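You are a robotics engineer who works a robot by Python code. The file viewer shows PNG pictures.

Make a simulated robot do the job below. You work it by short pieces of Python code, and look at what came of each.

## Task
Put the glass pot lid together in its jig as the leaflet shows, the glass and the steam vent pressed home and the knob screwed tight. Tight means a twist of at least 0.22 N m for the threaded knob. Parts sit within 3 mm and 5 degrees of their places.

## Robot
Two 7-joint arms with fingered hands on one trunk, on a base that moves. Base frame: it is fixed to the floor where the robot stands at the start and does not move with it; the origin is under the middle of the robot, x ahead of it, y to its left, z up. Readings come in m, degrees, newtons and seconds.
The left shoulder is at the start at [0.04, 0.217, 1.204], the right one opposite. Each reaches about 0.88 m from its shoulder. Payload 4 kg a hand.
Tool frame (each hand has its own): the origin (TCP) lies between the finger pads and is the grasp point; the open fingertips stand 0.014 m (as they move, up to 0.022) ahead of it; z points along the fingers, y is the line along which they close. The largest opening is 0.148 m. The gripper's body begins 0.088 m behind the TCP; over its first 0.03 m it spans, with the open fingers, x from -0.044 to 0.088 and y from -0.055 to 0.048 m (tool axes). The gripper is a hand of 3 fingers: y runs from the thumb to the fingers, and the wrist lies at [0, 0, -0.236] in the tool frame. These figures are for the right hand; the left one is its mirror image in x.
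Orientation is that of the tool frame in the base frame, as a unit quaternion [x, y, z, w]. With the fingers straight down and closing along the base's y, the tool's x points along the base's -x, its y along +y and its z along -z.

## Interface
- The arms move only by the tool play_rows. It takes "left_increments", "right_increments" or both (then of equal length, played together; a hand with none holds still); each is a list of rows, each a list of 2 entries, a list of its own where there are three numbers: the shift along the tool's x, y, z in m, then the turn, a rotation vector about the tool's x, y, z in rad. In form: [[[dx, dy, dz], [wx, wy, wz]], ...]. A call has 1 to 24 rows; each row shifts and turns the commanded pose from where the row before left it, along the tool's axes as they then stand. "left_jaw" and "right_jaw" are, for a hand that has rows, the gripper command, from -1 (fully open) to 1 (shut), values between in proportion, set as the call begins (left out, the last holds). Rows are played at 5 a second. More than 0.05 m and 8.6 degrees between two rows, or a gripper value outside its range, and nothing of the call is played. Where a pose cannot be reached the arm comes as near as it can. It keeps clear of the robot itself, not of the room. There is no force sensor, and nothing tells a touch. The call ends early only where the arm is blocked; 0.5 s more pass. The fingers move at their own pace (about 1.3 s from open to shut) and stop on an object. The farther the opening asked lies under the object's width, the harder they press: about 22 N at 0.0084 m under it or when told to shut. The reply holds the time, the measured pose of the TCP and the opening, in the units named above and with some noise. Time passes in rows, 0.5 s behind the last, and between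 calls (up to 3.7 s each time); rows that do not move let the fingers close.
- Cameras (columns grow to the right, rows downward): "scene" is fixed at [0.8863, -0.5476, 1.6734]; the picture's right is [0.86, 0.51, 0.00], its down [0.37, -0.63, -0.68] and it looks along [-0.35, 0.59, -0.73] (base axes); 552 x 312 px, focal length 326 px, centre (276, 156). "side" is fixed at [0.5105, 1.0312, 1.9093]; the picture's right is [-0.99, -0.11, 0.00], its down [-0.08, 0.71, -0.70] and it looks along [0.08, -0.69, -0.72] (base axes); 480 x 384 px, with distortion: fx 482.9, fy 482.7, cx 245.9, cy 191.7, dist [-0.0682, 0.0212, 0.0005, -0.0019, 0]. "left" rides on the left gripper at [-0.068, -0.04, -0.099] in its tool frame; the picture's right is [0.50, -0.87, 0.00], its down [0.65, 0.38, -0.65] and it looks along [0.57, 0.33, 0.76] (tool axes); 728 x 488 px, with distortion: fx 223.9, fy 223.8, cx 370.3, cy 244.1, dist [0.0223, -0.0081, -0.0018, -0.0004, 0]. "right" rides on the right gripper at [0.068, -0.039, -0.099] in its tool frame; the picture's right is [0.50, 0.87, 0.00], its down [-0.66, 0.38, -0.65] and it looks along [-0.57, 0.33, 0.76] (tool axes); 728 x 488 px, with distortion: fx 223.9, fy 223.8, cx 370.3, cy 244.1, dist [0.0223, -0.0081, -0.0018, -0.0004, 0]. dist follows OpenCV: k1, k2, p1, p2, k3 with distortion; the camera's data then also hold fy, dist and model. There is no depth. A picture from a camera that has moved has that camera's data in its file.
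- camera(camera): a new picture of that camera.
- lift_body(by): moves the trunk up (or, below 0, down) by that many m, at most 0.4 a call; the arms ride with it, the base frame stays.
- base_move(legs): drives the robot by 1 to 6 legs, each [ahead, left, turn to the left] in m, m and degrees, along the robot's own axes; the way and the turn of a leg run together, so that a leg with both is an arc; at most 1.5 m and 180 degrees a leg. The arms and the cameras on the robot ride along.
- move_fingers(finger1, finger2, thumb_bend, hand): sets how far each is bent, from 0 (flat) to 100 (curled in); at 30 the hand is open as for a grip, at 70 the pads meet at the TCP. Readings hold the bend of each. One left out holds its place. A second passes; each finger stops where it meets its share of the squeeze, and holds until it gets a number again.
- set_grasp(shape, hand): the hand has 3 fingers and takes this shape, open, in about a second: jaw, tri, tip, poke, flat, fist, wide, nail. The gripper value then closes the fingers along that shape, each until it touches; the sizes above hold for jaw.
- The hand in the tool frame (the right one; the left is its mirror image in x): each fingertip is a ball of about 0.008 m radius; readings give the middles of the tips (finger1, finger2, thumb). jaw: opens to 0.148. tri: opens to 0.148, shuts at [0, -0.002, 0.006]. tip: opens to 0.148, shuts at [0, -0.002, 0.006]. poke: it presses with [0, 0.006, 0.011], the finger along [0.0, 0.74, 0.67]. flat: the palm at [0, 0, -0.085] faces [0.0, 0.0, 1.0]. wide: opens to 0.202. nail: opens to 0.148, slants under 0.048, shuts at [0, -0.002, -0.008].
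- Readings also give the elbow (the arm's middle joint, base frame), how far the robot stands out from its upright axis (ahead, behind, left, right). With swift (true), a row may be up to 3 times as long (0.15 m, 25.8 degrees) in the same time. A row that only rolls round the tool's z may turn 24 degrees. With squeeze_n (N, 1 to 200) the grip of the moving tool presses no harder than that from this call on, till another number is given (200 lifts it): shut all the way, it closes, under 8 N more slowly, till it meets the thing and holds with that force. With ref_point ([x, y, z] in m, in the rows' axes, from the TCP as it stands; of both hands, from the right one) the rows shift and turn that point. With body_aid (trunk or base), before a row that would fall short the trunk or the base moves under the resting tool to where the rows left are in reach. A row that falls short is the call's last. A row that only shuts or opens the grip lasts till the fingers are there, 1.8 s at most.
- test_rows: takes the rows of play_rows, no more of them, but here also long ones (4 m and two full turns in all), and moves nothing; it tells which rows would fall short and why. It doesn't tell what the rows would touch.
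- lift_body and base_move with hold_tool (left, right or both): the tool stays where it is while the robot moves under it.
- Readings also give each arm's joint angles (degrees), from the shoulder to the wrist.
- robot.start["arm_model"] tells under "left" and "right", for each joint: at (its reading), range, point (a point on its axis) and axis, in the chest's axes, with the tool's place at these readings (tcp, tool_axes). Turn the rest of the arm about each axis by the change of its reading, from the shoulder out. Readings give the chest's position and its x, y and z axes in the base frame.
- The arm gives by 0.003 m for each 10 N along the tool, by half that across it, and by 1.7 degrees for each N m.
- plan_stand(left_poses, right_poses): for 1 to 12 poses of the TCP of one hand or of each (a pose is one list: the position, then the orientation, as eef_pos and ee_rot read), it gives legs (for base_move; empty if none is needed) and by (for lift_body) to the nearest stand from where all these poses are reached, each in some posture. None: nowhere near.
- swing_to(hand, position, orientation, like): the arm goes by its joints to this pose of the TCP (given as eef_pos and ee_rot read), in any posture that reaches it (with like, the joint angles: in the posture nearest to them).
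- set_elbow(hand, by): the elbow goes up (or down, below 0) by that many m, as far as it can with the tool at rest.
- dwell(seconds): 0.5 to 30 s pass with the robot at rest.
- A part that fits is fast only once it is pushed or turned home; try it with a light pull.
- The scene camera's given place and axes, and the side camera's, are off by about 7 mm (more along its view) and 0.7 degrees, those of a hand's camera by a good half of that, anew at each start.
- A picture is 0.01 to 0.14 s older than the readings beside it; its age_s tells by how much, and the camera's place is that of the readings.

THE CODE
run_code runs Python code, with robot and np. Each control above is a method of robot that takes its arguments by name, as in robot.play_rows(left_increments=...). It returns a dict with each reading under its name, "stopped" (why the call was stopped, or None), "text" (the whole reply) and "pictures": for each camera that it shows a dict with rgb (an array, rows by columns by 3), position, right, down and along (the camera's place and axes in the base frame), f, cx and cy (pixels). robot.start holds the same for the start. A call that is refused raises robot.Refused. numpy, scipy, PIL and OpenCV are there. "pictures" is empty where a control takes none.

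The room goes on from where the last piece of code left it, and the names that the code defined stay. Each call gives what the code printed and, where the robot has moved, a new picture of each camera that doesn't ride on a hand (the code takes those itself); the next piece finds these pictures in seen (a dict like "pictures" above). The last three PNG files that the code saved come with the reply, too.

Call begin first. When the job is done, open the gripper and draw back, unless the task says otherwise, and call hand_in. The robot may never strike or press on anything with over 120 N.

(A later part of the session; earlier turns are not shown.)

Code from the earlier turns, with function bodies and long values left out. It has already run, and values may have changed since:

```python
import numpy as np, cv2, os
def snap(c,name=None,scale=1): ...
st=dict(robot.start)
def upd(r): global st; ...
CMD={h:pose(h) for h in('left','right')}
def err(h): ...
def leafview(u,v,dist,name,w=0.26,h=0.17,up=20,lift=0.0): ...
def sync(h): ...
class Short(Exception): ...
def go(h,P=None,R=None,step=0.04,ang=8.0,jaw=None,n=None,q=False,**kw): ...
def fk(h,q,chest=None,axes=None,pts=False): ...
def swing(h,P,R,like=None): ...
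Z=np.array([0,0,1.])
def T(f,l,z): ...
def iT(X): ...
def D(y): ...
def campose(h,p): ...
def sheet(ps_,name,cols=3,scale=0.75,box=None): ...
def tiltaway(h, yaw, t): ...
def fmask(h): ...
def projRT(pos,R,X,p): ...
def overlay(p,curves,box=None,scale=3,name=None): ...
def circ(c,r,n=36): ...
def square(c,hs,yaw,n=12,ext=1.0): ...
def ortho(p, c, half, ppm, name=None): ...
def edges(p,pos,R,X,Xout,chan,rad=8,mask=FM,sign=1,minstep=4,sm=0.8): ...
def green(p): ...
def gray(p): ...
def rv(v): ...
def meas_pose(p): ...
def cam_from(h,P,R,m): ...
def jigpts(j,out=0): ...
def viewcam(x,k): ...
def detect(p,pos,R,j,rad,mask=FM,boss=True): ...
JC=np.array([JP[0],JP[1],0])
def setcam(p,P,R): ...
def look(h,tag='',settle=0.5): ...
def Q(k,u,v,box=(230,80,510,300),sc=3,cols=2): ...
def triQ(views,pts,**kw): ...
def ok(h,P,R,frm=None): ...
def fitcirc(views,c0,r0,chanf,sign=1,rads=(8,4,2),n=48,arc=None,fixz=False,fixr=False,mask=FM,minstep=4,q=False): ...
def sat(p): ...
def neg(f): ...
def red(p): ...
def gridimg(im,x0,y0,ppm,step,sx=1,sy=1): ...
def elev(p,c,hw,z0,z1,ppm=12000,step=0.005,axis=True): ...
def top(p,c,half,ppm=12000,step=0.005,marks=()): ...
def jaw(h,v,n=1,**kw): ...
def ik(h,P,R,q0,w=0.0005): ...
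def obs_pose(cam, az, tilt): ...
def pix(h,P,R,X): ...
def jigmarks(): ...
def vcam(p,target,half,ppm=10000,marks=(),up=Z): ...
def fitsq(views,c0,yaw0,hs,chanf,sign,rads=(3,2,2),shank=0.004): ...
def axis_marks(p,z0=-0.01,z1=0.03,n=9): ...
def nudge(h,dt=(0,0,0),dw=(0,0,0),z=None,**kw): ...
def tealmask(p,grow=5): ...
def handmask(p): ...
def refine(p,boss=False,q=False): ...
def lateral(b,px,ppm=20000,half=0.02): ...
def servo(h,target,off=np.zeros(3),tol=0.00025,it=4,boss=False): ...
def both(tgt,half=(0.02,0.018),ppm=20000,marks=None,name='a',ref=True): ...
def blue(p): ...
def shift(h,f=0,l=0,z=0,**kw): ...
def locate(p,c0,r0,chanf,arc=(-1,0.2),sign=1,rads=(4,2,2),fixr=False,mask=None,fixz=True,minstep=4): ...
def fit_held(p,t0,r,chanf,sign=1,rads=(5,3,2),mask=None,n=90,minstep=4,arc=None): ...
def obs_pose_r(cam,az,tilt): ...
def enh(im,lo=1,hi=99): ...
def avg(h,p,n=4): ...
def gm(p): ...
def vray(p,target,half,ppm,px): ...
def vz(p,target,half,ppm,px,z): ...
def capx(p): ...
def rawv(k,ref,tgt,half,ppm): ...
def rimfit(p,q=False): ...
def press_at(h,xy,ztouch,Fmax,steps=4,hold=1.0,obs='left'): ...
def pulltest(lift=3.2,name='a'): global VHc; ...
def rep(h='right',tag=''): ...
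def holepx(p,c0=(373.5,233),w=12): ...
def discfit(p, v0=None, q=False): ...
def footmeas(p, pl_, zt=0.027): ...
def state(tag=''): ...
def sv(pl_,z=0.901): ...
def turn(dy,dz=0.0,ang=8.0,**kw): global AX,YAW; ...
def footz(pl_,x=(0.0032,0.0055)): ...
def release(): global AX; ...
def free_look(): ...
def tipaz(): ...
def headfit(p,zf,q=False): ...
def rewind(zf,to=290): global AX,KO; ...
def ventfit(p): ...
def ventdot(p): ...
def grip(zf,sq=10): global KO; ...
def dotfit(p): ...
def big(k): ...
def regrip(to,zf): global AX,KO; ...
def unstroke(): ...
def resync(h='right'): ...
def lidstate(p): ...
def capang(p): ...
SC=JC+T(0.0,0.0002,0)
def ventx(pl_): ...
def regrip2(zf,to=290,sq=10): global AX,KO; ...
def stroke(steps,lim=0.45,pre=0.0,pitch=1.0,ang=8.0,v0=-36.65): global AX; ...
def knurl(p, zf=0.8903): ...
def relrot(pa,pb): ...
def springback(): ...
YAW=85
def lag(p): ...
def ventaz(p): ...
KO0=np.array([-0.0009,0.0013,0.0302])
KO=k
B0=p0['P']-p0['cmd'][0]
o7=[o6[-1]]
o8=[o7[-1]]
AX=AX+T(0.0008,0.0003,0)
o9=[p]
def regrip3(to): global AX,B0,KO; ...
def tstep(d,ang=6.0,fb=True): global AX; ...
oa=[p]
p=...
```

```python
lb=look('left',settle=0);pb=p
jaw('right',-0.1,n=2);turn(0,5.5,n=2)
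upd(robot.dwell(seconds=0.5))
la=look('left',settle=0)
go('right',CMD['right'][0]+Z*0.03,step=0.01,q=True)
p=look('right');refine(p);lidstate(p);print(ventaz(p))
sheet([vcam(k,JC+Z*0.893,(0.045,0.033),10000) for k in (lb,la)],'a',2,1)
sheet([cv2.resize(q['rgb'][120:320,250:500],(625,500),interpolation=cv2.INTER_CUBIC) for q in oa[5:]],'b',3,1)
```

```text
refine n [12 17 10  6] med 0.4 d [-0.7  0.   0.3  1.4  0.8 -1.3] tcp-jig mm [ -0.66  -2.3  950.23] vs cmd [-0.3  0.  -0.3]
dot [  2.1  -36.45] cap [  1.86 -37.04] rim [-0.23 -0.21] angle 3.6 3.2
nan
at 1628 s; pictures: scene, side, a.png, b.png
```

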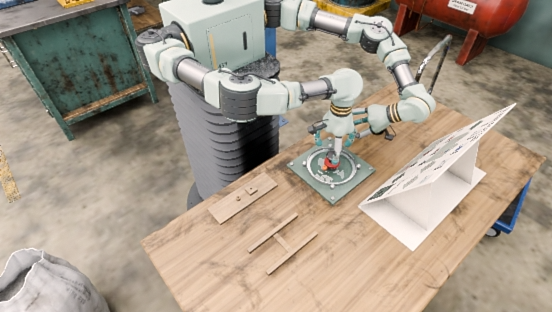

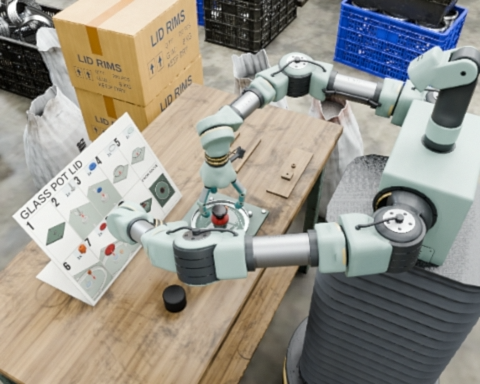

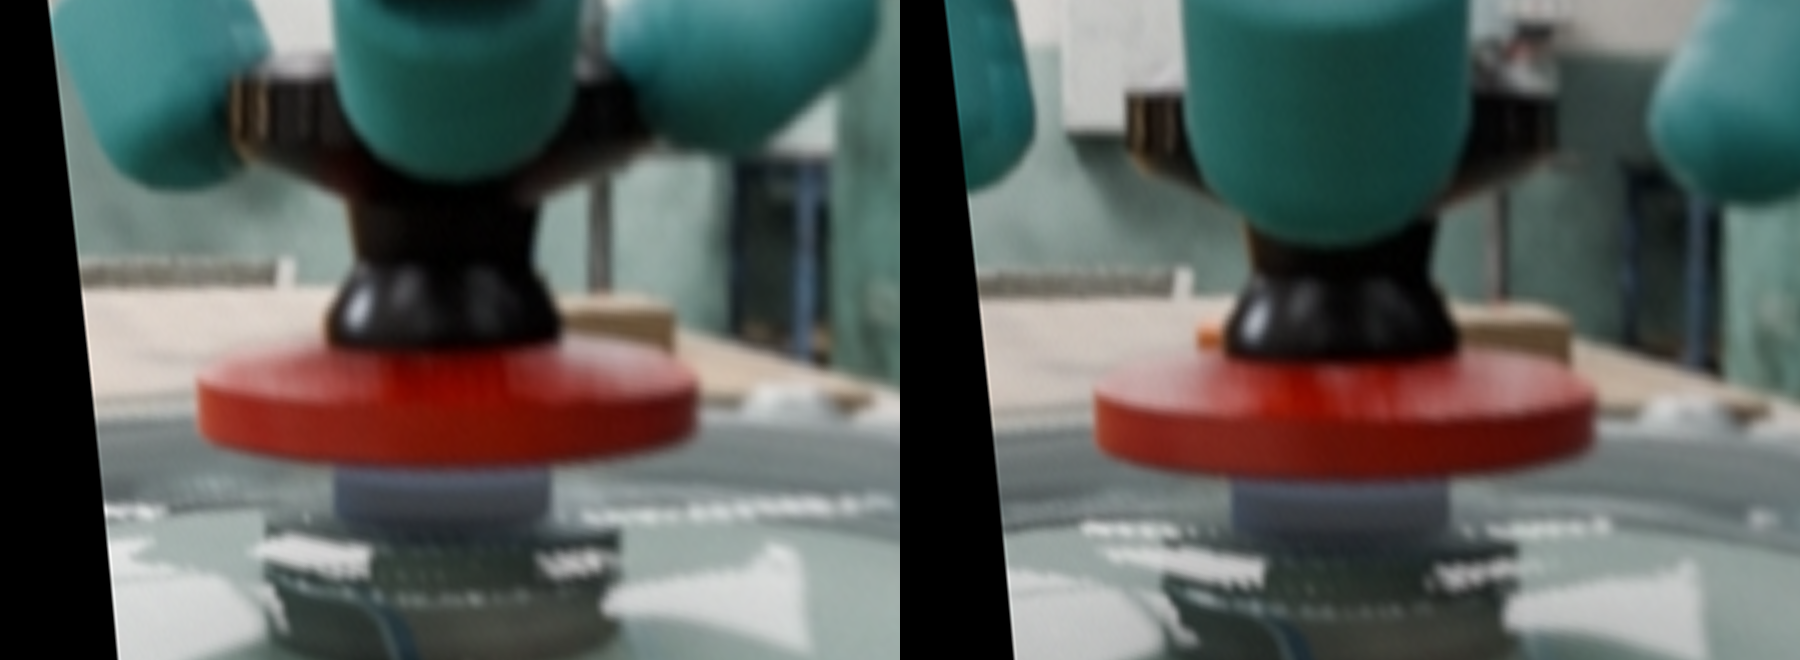

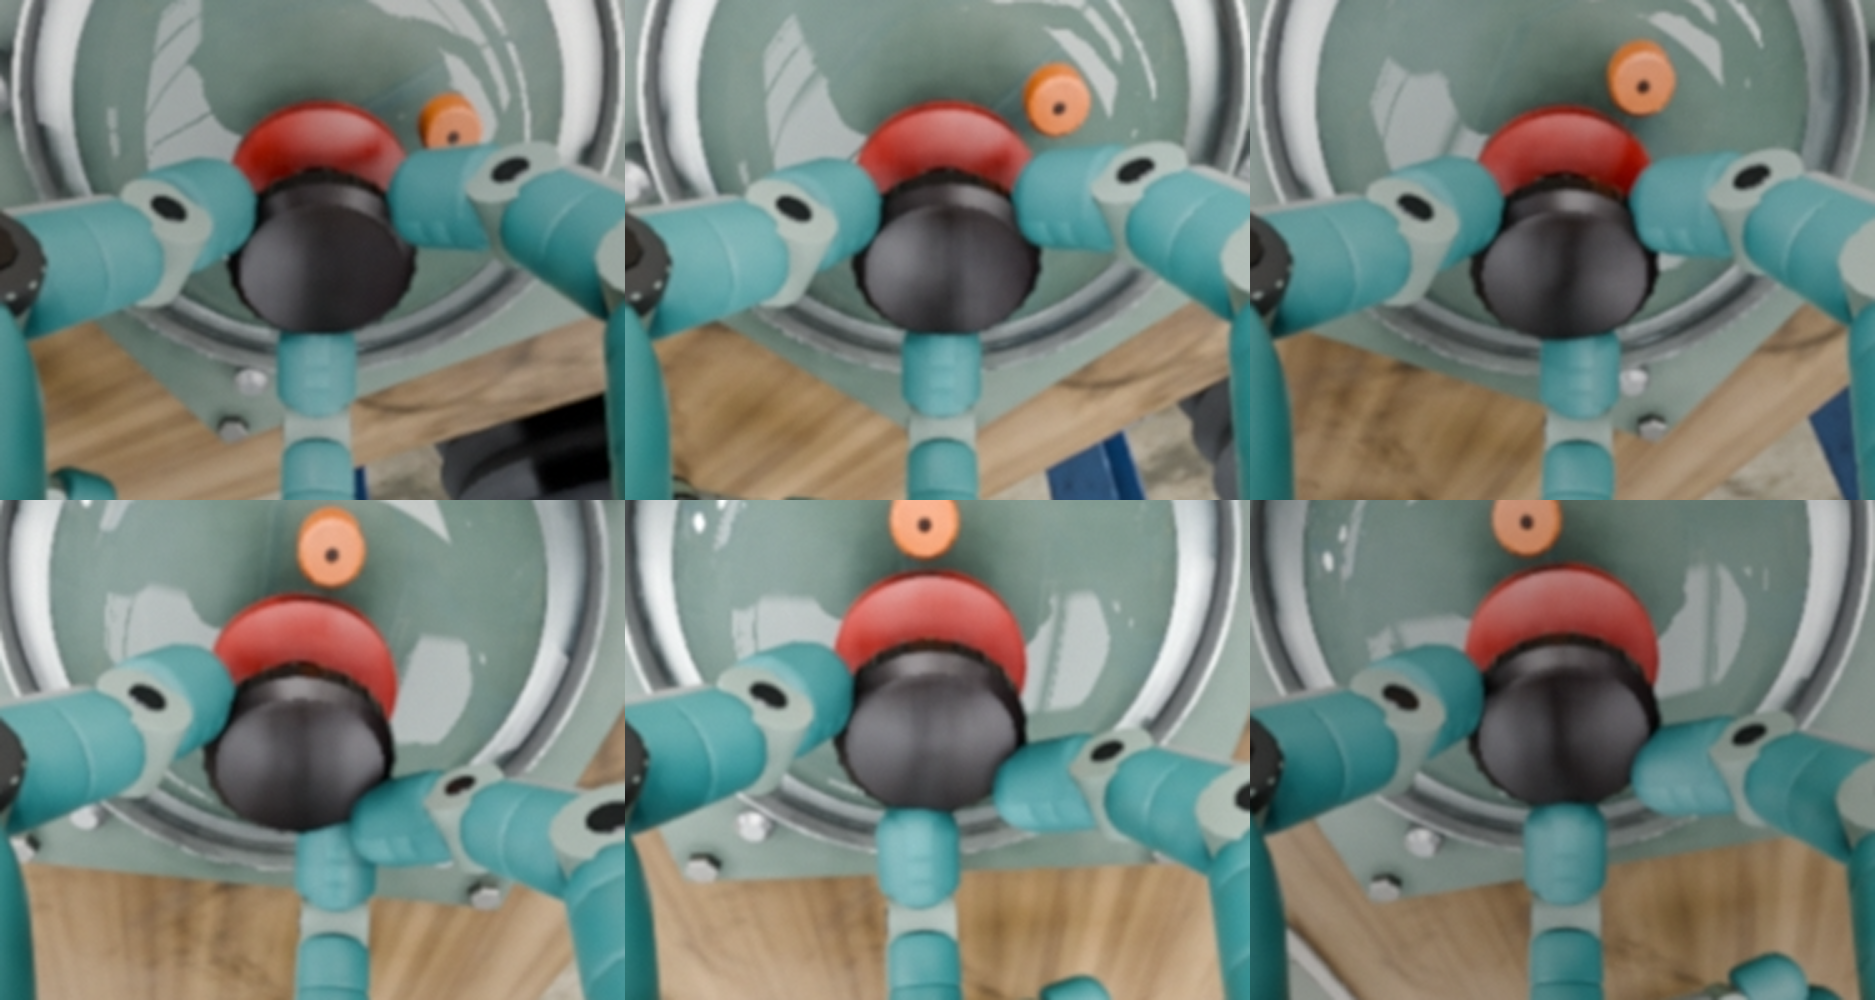

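```python
jaw('right',0.15,n=3);print(st['right_fingertips'],tipaz())
KO0=np.array([-0.0009,0.0013,0.0292]);KO=KO0.copy()
YAW=88;go('right',None,D(YAW),q=True);YAW=86;go('right',None,D(YAW),q=True);p=resync()
AX=SC+Z*0.890;go('right',AX-D(YAW)@KO+Z*0.006,D(YAW),step=0.008,q=True);turn(0,0,step=0.003)
p0=servo('right',SC+Z*0.890,KO,tol=0.0003,it=3);AX=CMD['right'][0]+CMD['right'][1]@KO
c0,t0=headfit(p0,0.890,q=True);print('lid',ventaz(p0))
jaw('right',1.0,n=1,squeeze_n=16);upd(robot.dwell(seconds=0.7))
p1=look('right',settle=0);refine(p1,q=True);c1,t1=headfit(p1,0.890,q=True);d=(t1-t0)/1000;d[2]=0
k=np.r_[(p0['R'].T@(SC+Z*0.89-p0['P'])+d)[:2],KO0[2]];print('KO',k*1000,'open',st['right_opening']);assert np.abs(k-KO0).max()<0.002;KO=k
B0=p0['P']-p0['cmd'][0];L0=lag(p0);print('lag0',L0)
turn(0,0,n=1);p,pA=state('gripped');avg('left',pA,3)
turn(0,2.6,n=4);p,pB=state('lifted');avg('left',pB,3)
turn(0,-2.6,n=4);p,pC=state('down');avg('left',pC,3);print('lid',ventaz(p))
ims=[rawv(k,pA,JC+T(-0.03,0.02,0.876),(0.06,0.022),14000) for k in (pA,pB,pC)]
for im in ims: im[::40,::3]=(255,0,255)
sheet(ims,'a',1,1)
```

```text
[[0.0341, 0.0196, 0.0061], [-0.0344, 0.0193, 0.0063], [-0.0001, -0.039, 0.0056]] [-0.1  0.7 -0.1]
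resync [ 0.9  0.  -0.7] [ 0.49  0.29 -0.14]
  servo err mm [ 0.04 -0.23  0.33]
lid 3.453423777246968
KO [-1.0093  1.8564 29.2   ] open 0.0371
lag0 -0.16716013456499468
gripped foot(model) [  0.1   0.9 889.1] seen z 889.8 give [ 0.3  0.5 -0.9] rot [ 0.43  0.18 -0.11] open 0.0368 t 1638.6
frame diff 0.970005404431634
lifted foot(model) [ -0.    0.8 891.4] seen z 891.6 give [ 0.1  0.4 -1.2] rot [ 0.41  0.15 -0.18] open 0.0366 t 1640.1
frame diff 2.3261715231489823
down foot(model) [  0.2   0.7 890. ] seen z 890.6 give [ 0.3  0.3 -0.1] rot [ 0.37  0.16 -0.18] open 0.0366 t 1641.5
frame diff 1.4971026241518044
lid 3.1319415740442054
at 1642 s; pictures: scene, side, a.png
```

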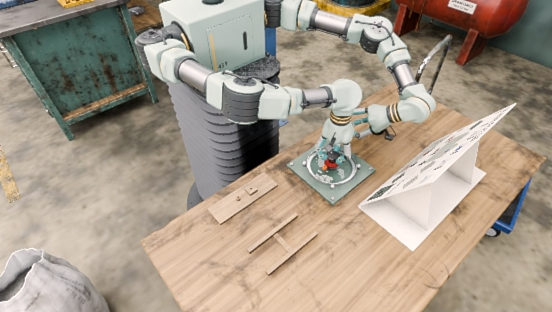

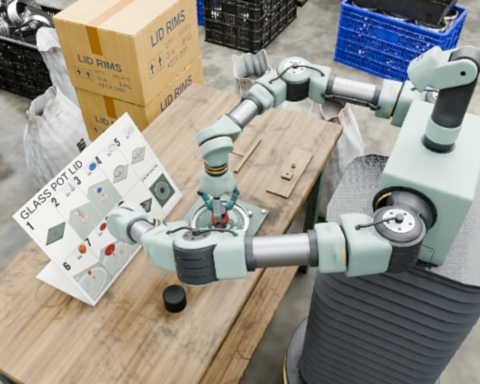

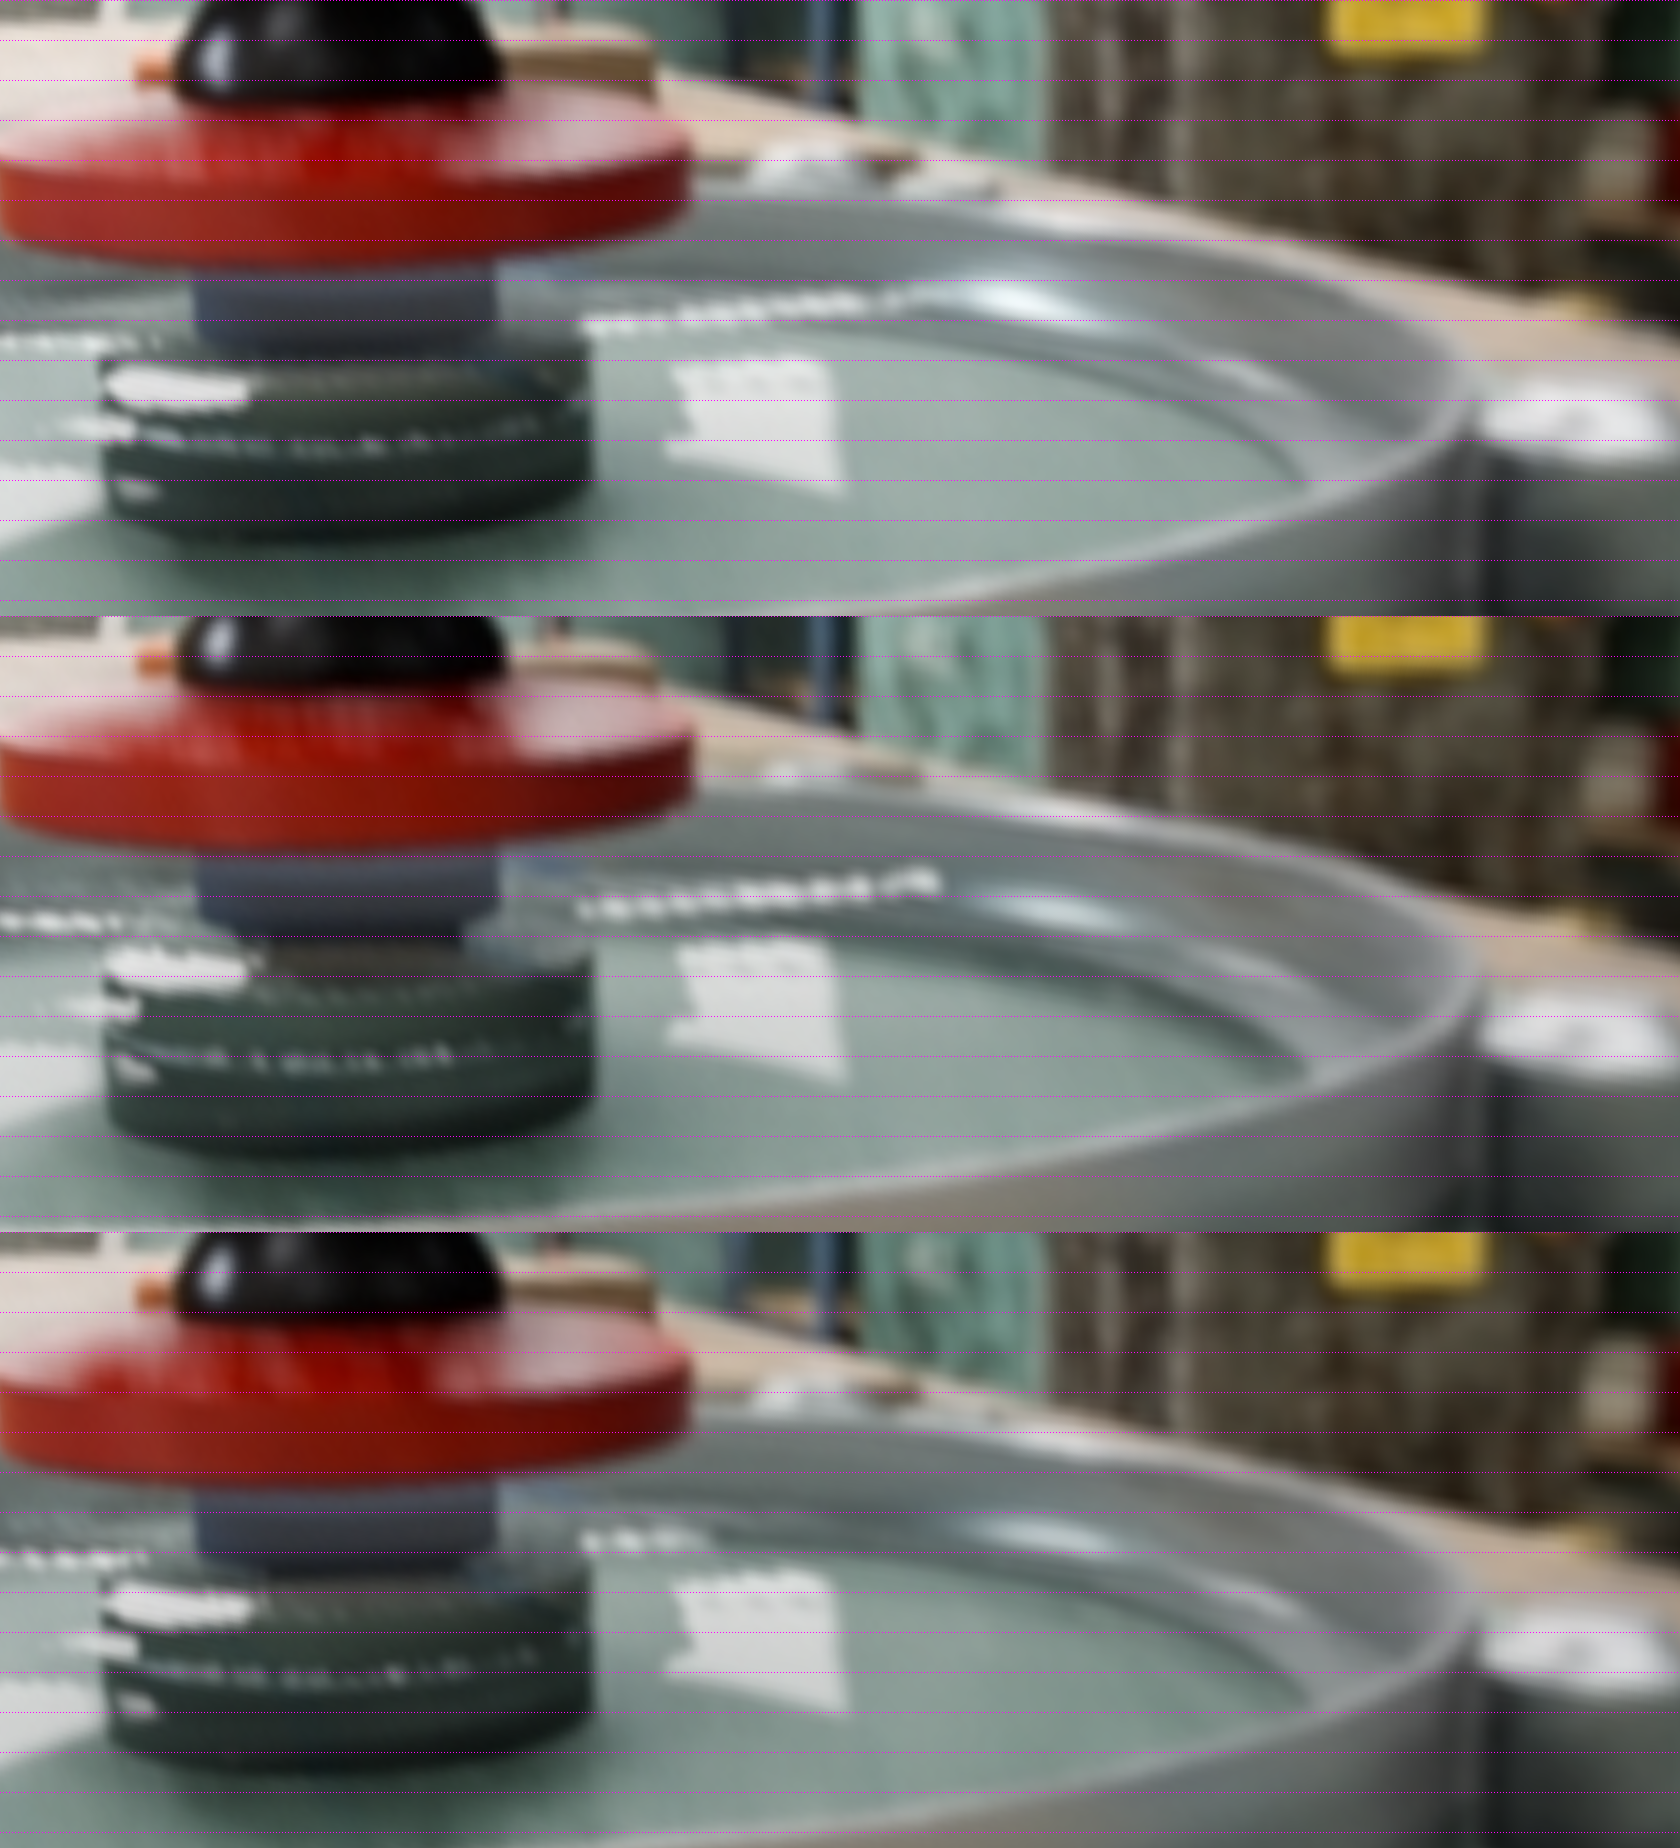

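```python
turn(0,-1.6,n=2);p,pl_=state('down');ob=[p]
for i in range(9):
    p,a=tstep(-1.5,ang=0.75);ob.append(p)
    if lag(p)-L0>0.72 or a<-2.2 or np.abs(iT(p['P']-CMD['right'][0]-B0)[:2]).max()>0.002: break
print(tipaz())
sheet([knurl(a) for a in ob],'a',1,1.2)
```

```text
down foot(model) [  0.1   0.8 889.1] seen z 889.6 give [0.2 0.5 0.7] rot [ 0.31  0.13 -0.12] open 0.0366 t 1642.7
84.5 lag 0.09 lid 3.2 foot [  0.    0.8 889. ] give [0.1 0.5 1. ] 0.0366
83.0 lag 0.2 lid 3.2 foot [  0.4   1.1 889. ] give [0.4 0.7 0.9] 0.0363
81.5 lag 0.2 lid 2.5 foot [  0.5   0.8 888.8] give [0.5 0.3 0.7] 0.0366
80.0 lag 0.49 lid 1.9 foot [  0.3   0.8 888.7] give [0.2 0.4 0.7] 0.0366
78.5 lag 0.52 lid 0.9 foot [  0.4   0.7 888.7] give [0.4 0.3 0.6] 0.0366
77.0 lag 0.75 lid -0.0 foot [  0.4   0.6 888.8] give [0.5 0.2 0.7] 0.0366
[ 0.4 -2.6  0. ]
at 1651 s; pictures: scene, side, a.png
```

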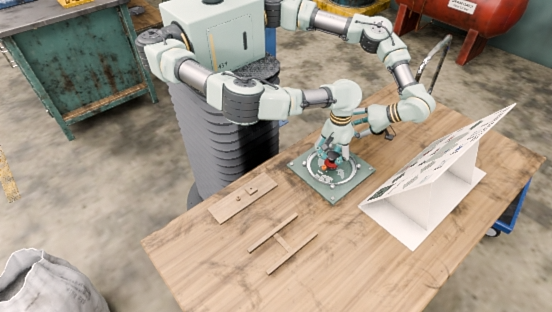

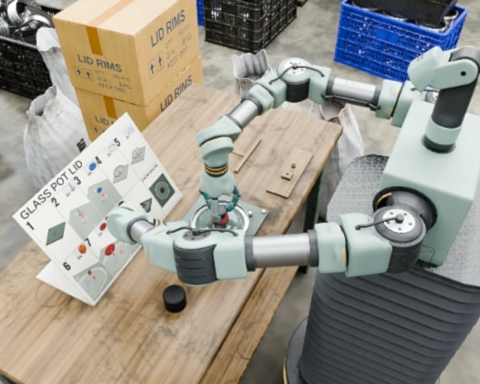

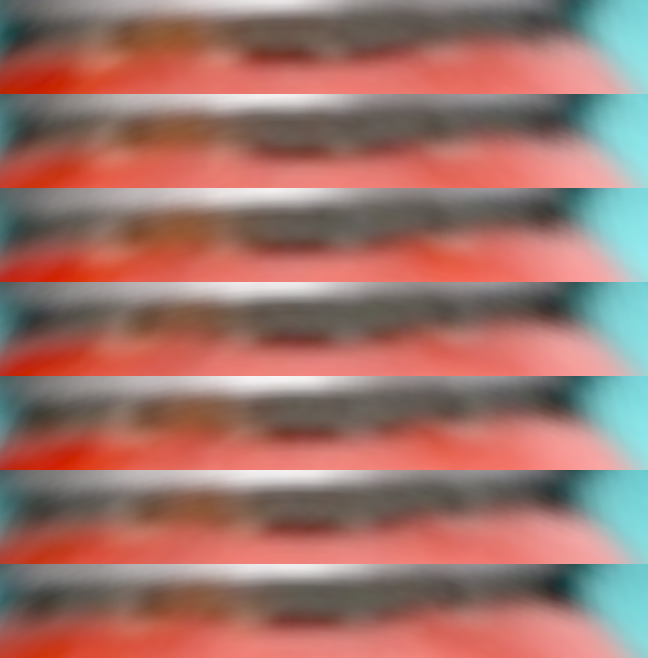

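```python
SB=springback()
p=look('right');refine(p,q=True);print('lid',ventaz(p),'lag',lag(p).round(2));lidstate(p)
go('right',CMD['right'][0]+Z*0.035,step=0.01,q=True)
for y in (60,30,4):
    YAW=y;go('right',None,D(y),q=True);p=look('right');refine(p,q=True);lidstate(p)
p=resync()
```

```text
frame diff 16.59450436858224
frame diff 4.184933833243259
n 26 med 0.083 shift mm [-0.69  0.14 -0.62] rot deg [ 0.178 -0.565 -1.008]
twist ~ 0.593 N m   vent -35.6 -> -36.95 j7 60.3 61.8
lid 2.473799286130401 lag -0.21
dot [  1.35 -36.35] cap [  1.68 -36.86] rim [0.09 0.13] angle 2.0 2.5
dot [  1.45 -36.25] cap [  1.46 -36.79] rim [-0.11  0.22] angle 2.4 2.4
dot [  1.5  -36.55] cap [  1.31 -36.84] rim [-0.35 -0.01] angle 2.9 2.6
dot [  1.85 -36.6 ] cap [  1.46 -36.71] rim [-0.45  0.2 ] angle 3.6 3.0
resync [-0.7  0.7 -0.1] [ 0.29 -0.09 -0.26]
at 1661 s; pictures: scene, side
```

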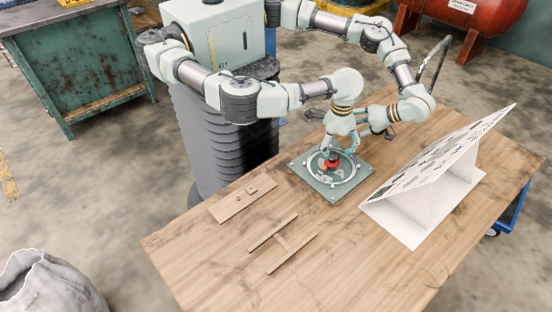

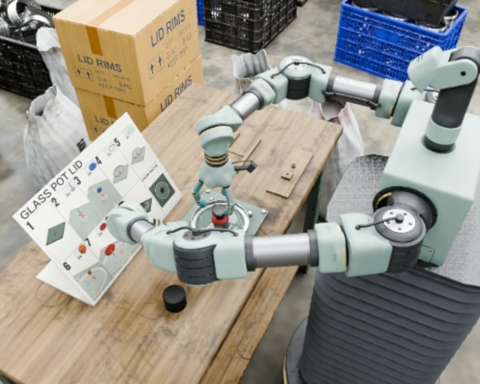

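```python
pl_=look('left',settle=0);avg('left',pl_,3)
go('right',[JC[0],JC[1],1.0],D(60),step=0.02,q=True)
p=look('right');refine(p,q=True);avg('right',p,3);lidstate(p)
sheet([vcam(pl_,JC+Z*0.888+T(-0.02,0,0),(0.07,0.04),7000),cv2.resize(top(p,JC+Z*0.875,0.11,ppm=4500,step=0.02),(560,560))][:1],'a',1,1.3)
sheet([top(p,JC+Z*0.875,0.11,ppm=4000,step=0.02)],'b',1,1)
go('left',CMD['left'][0]+Z*0.10,step=0.02)
Pl=CMD['left'][0]+T(-0.05,0.08,0.04);Pr=T(0.50,0.12,1.06)
print(ok('left',Pl,CMD['left'][1]),ok('right',Pr,D(60)))
go('right',Pr,step=0.03);go('left',Pl,step=0.03)
jaw('right',-1.0,n=2,squeeze_n=200);jaw('left',-1.0,n=2);upd(robot.dwell(seconds=2))
print(st['left_opening'],st['right_opening'])
```

```text
frame diff 2.038667019455954
frame diff 1.5601243019275806
dot [  1.4  -36.25] cap [  1.44 -36.84] rim [-0.12  0.2 ] angle 2.3 2.4
left at [0.6748 0.3003 1.0236] err mm [-0.1  0.7 -0.5] deg [-0.1 -0.1  0.2] open 0.0147 t 1665.2
True True
right at [ 0.5123 -0.0529  1.0603] err mm [0.9 0.8 0.3] deg [ 0.3 -0.1 -0.4] open 0.0635 t 1668.5
left at [0.652  0.391  1.0636] err mm [-2.4 -0.7 -0.5] deg [-0.  -0.1  0. ] open 0.0147 t 1669.8
0.147 0.1476
at 1676 s; pictures: scene, side, a.png, b.png
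```

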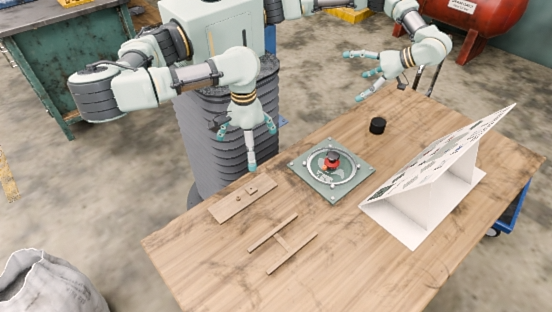

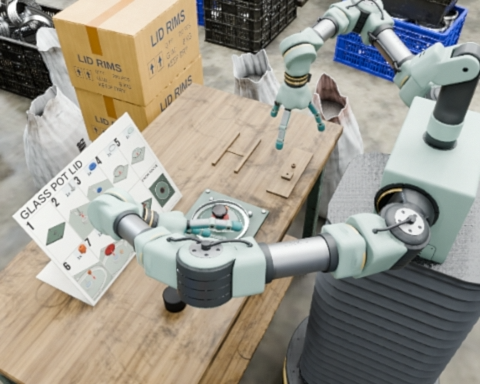

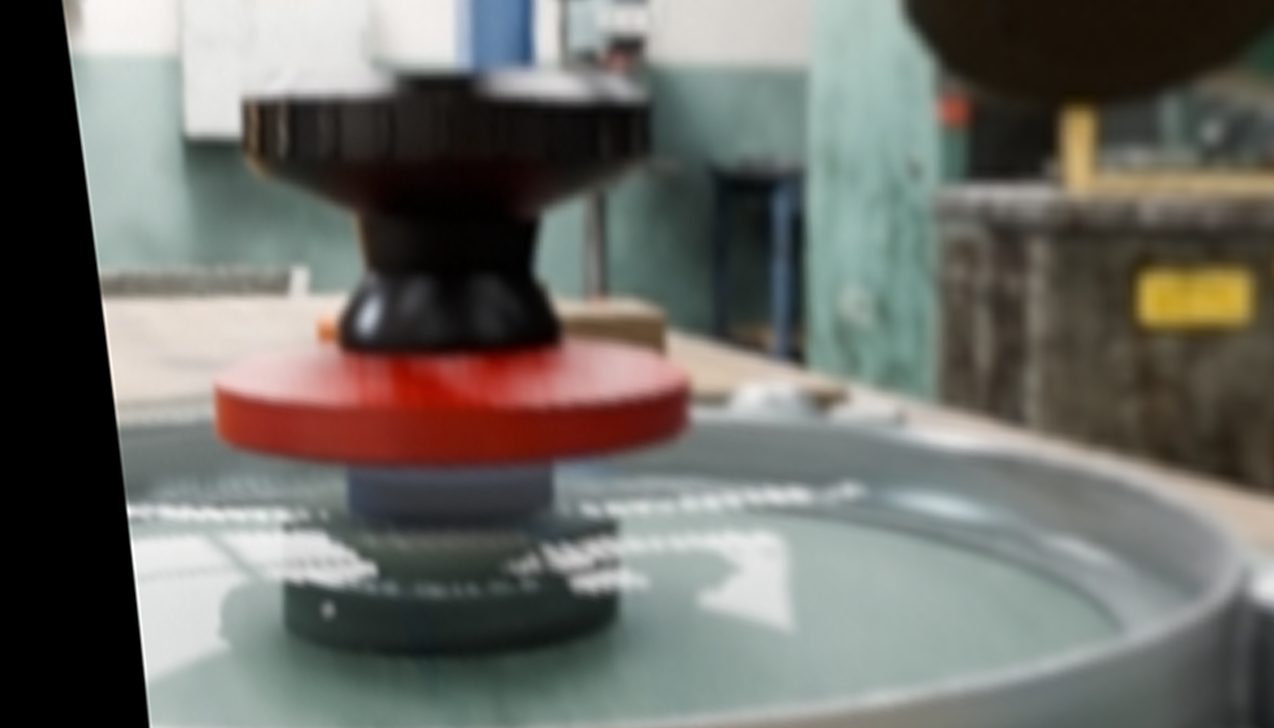

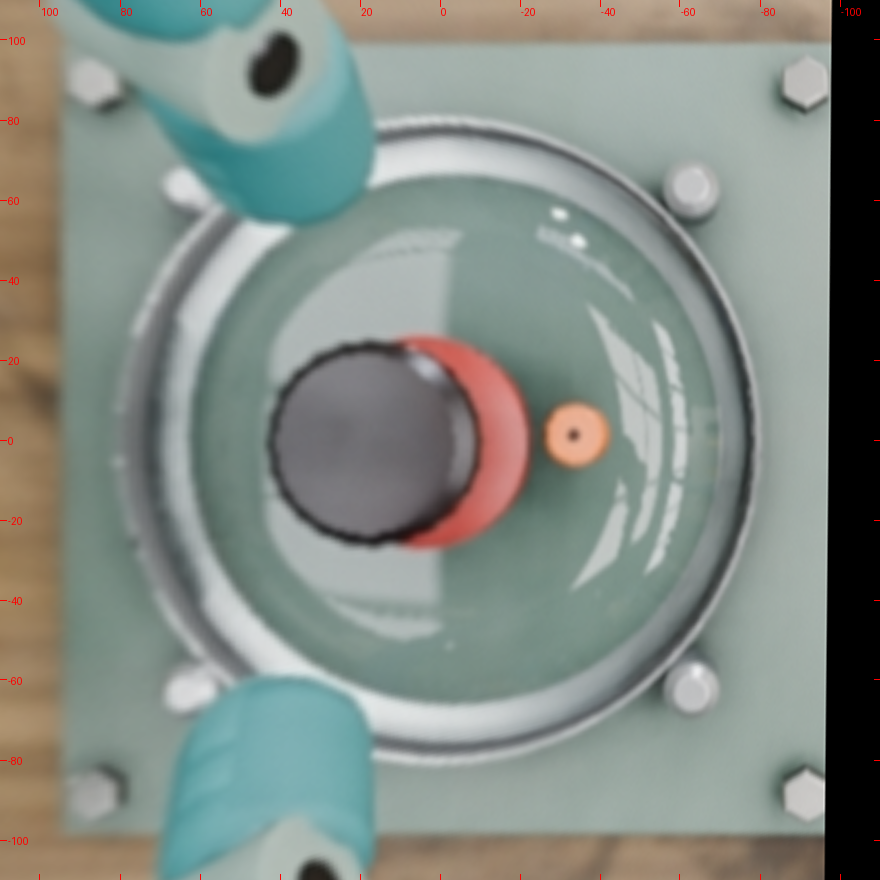

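```python
s0=robot.start['pictures']['scene']['rgb'];s1=snap('scene')['rgb']
sheet([s0[90:300,130:550],s1[90:300,130:550]],'a',1,3)
```

```text
at 1676 s; pictures: a.png
```

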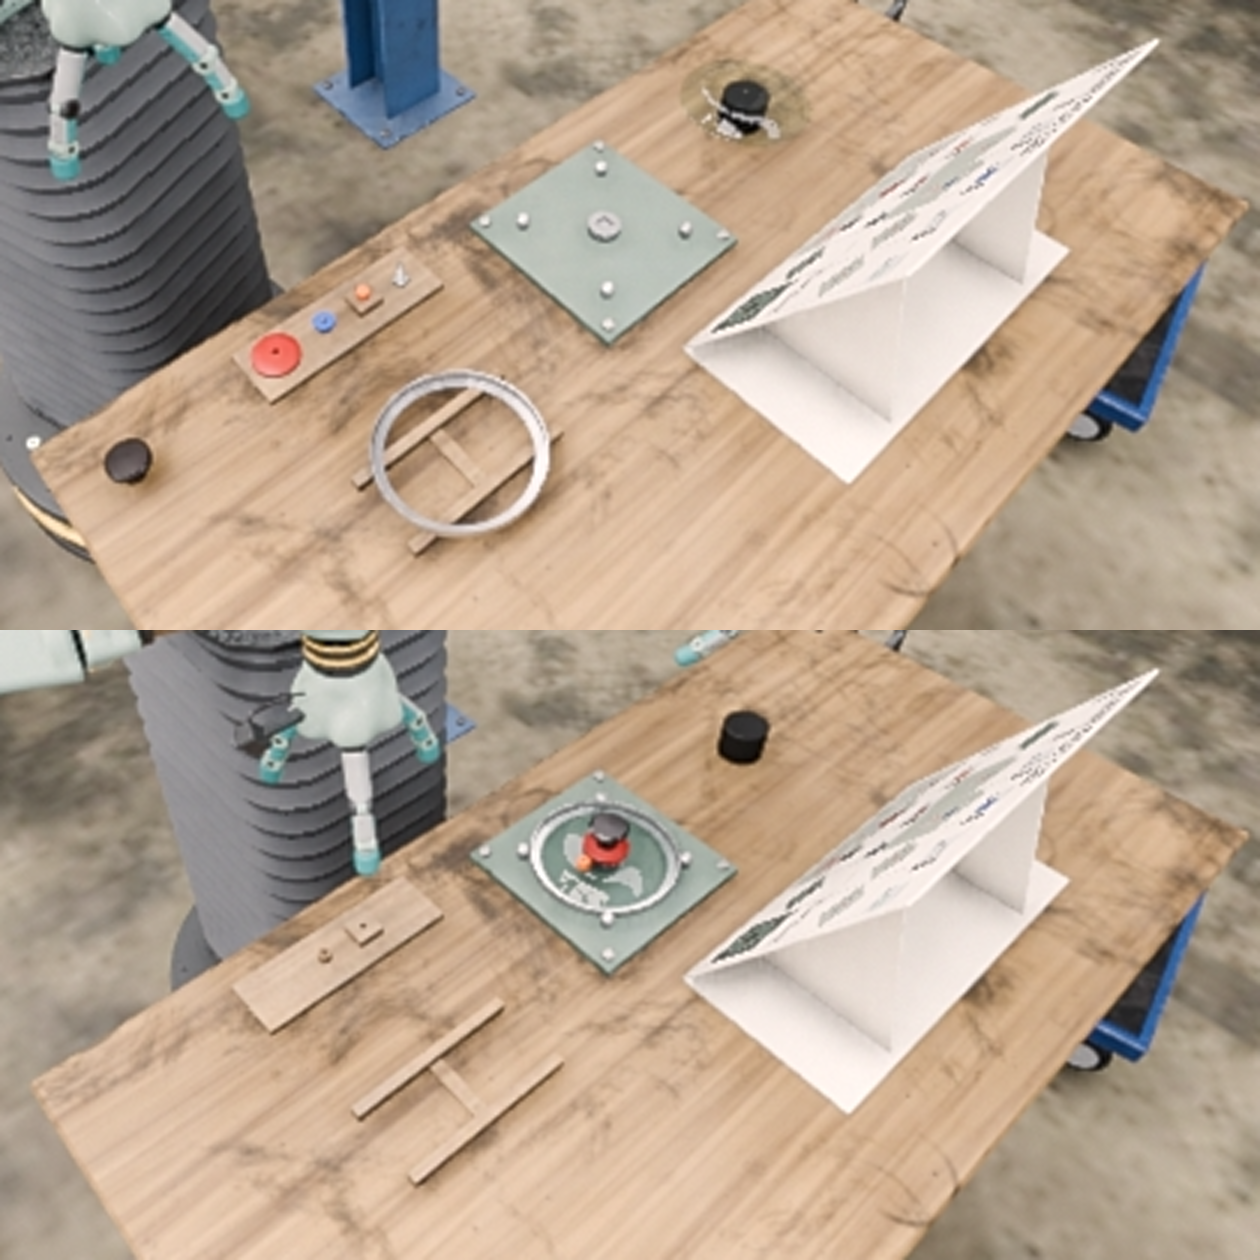

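Request:
hand_in()

```text
Handed in.
```

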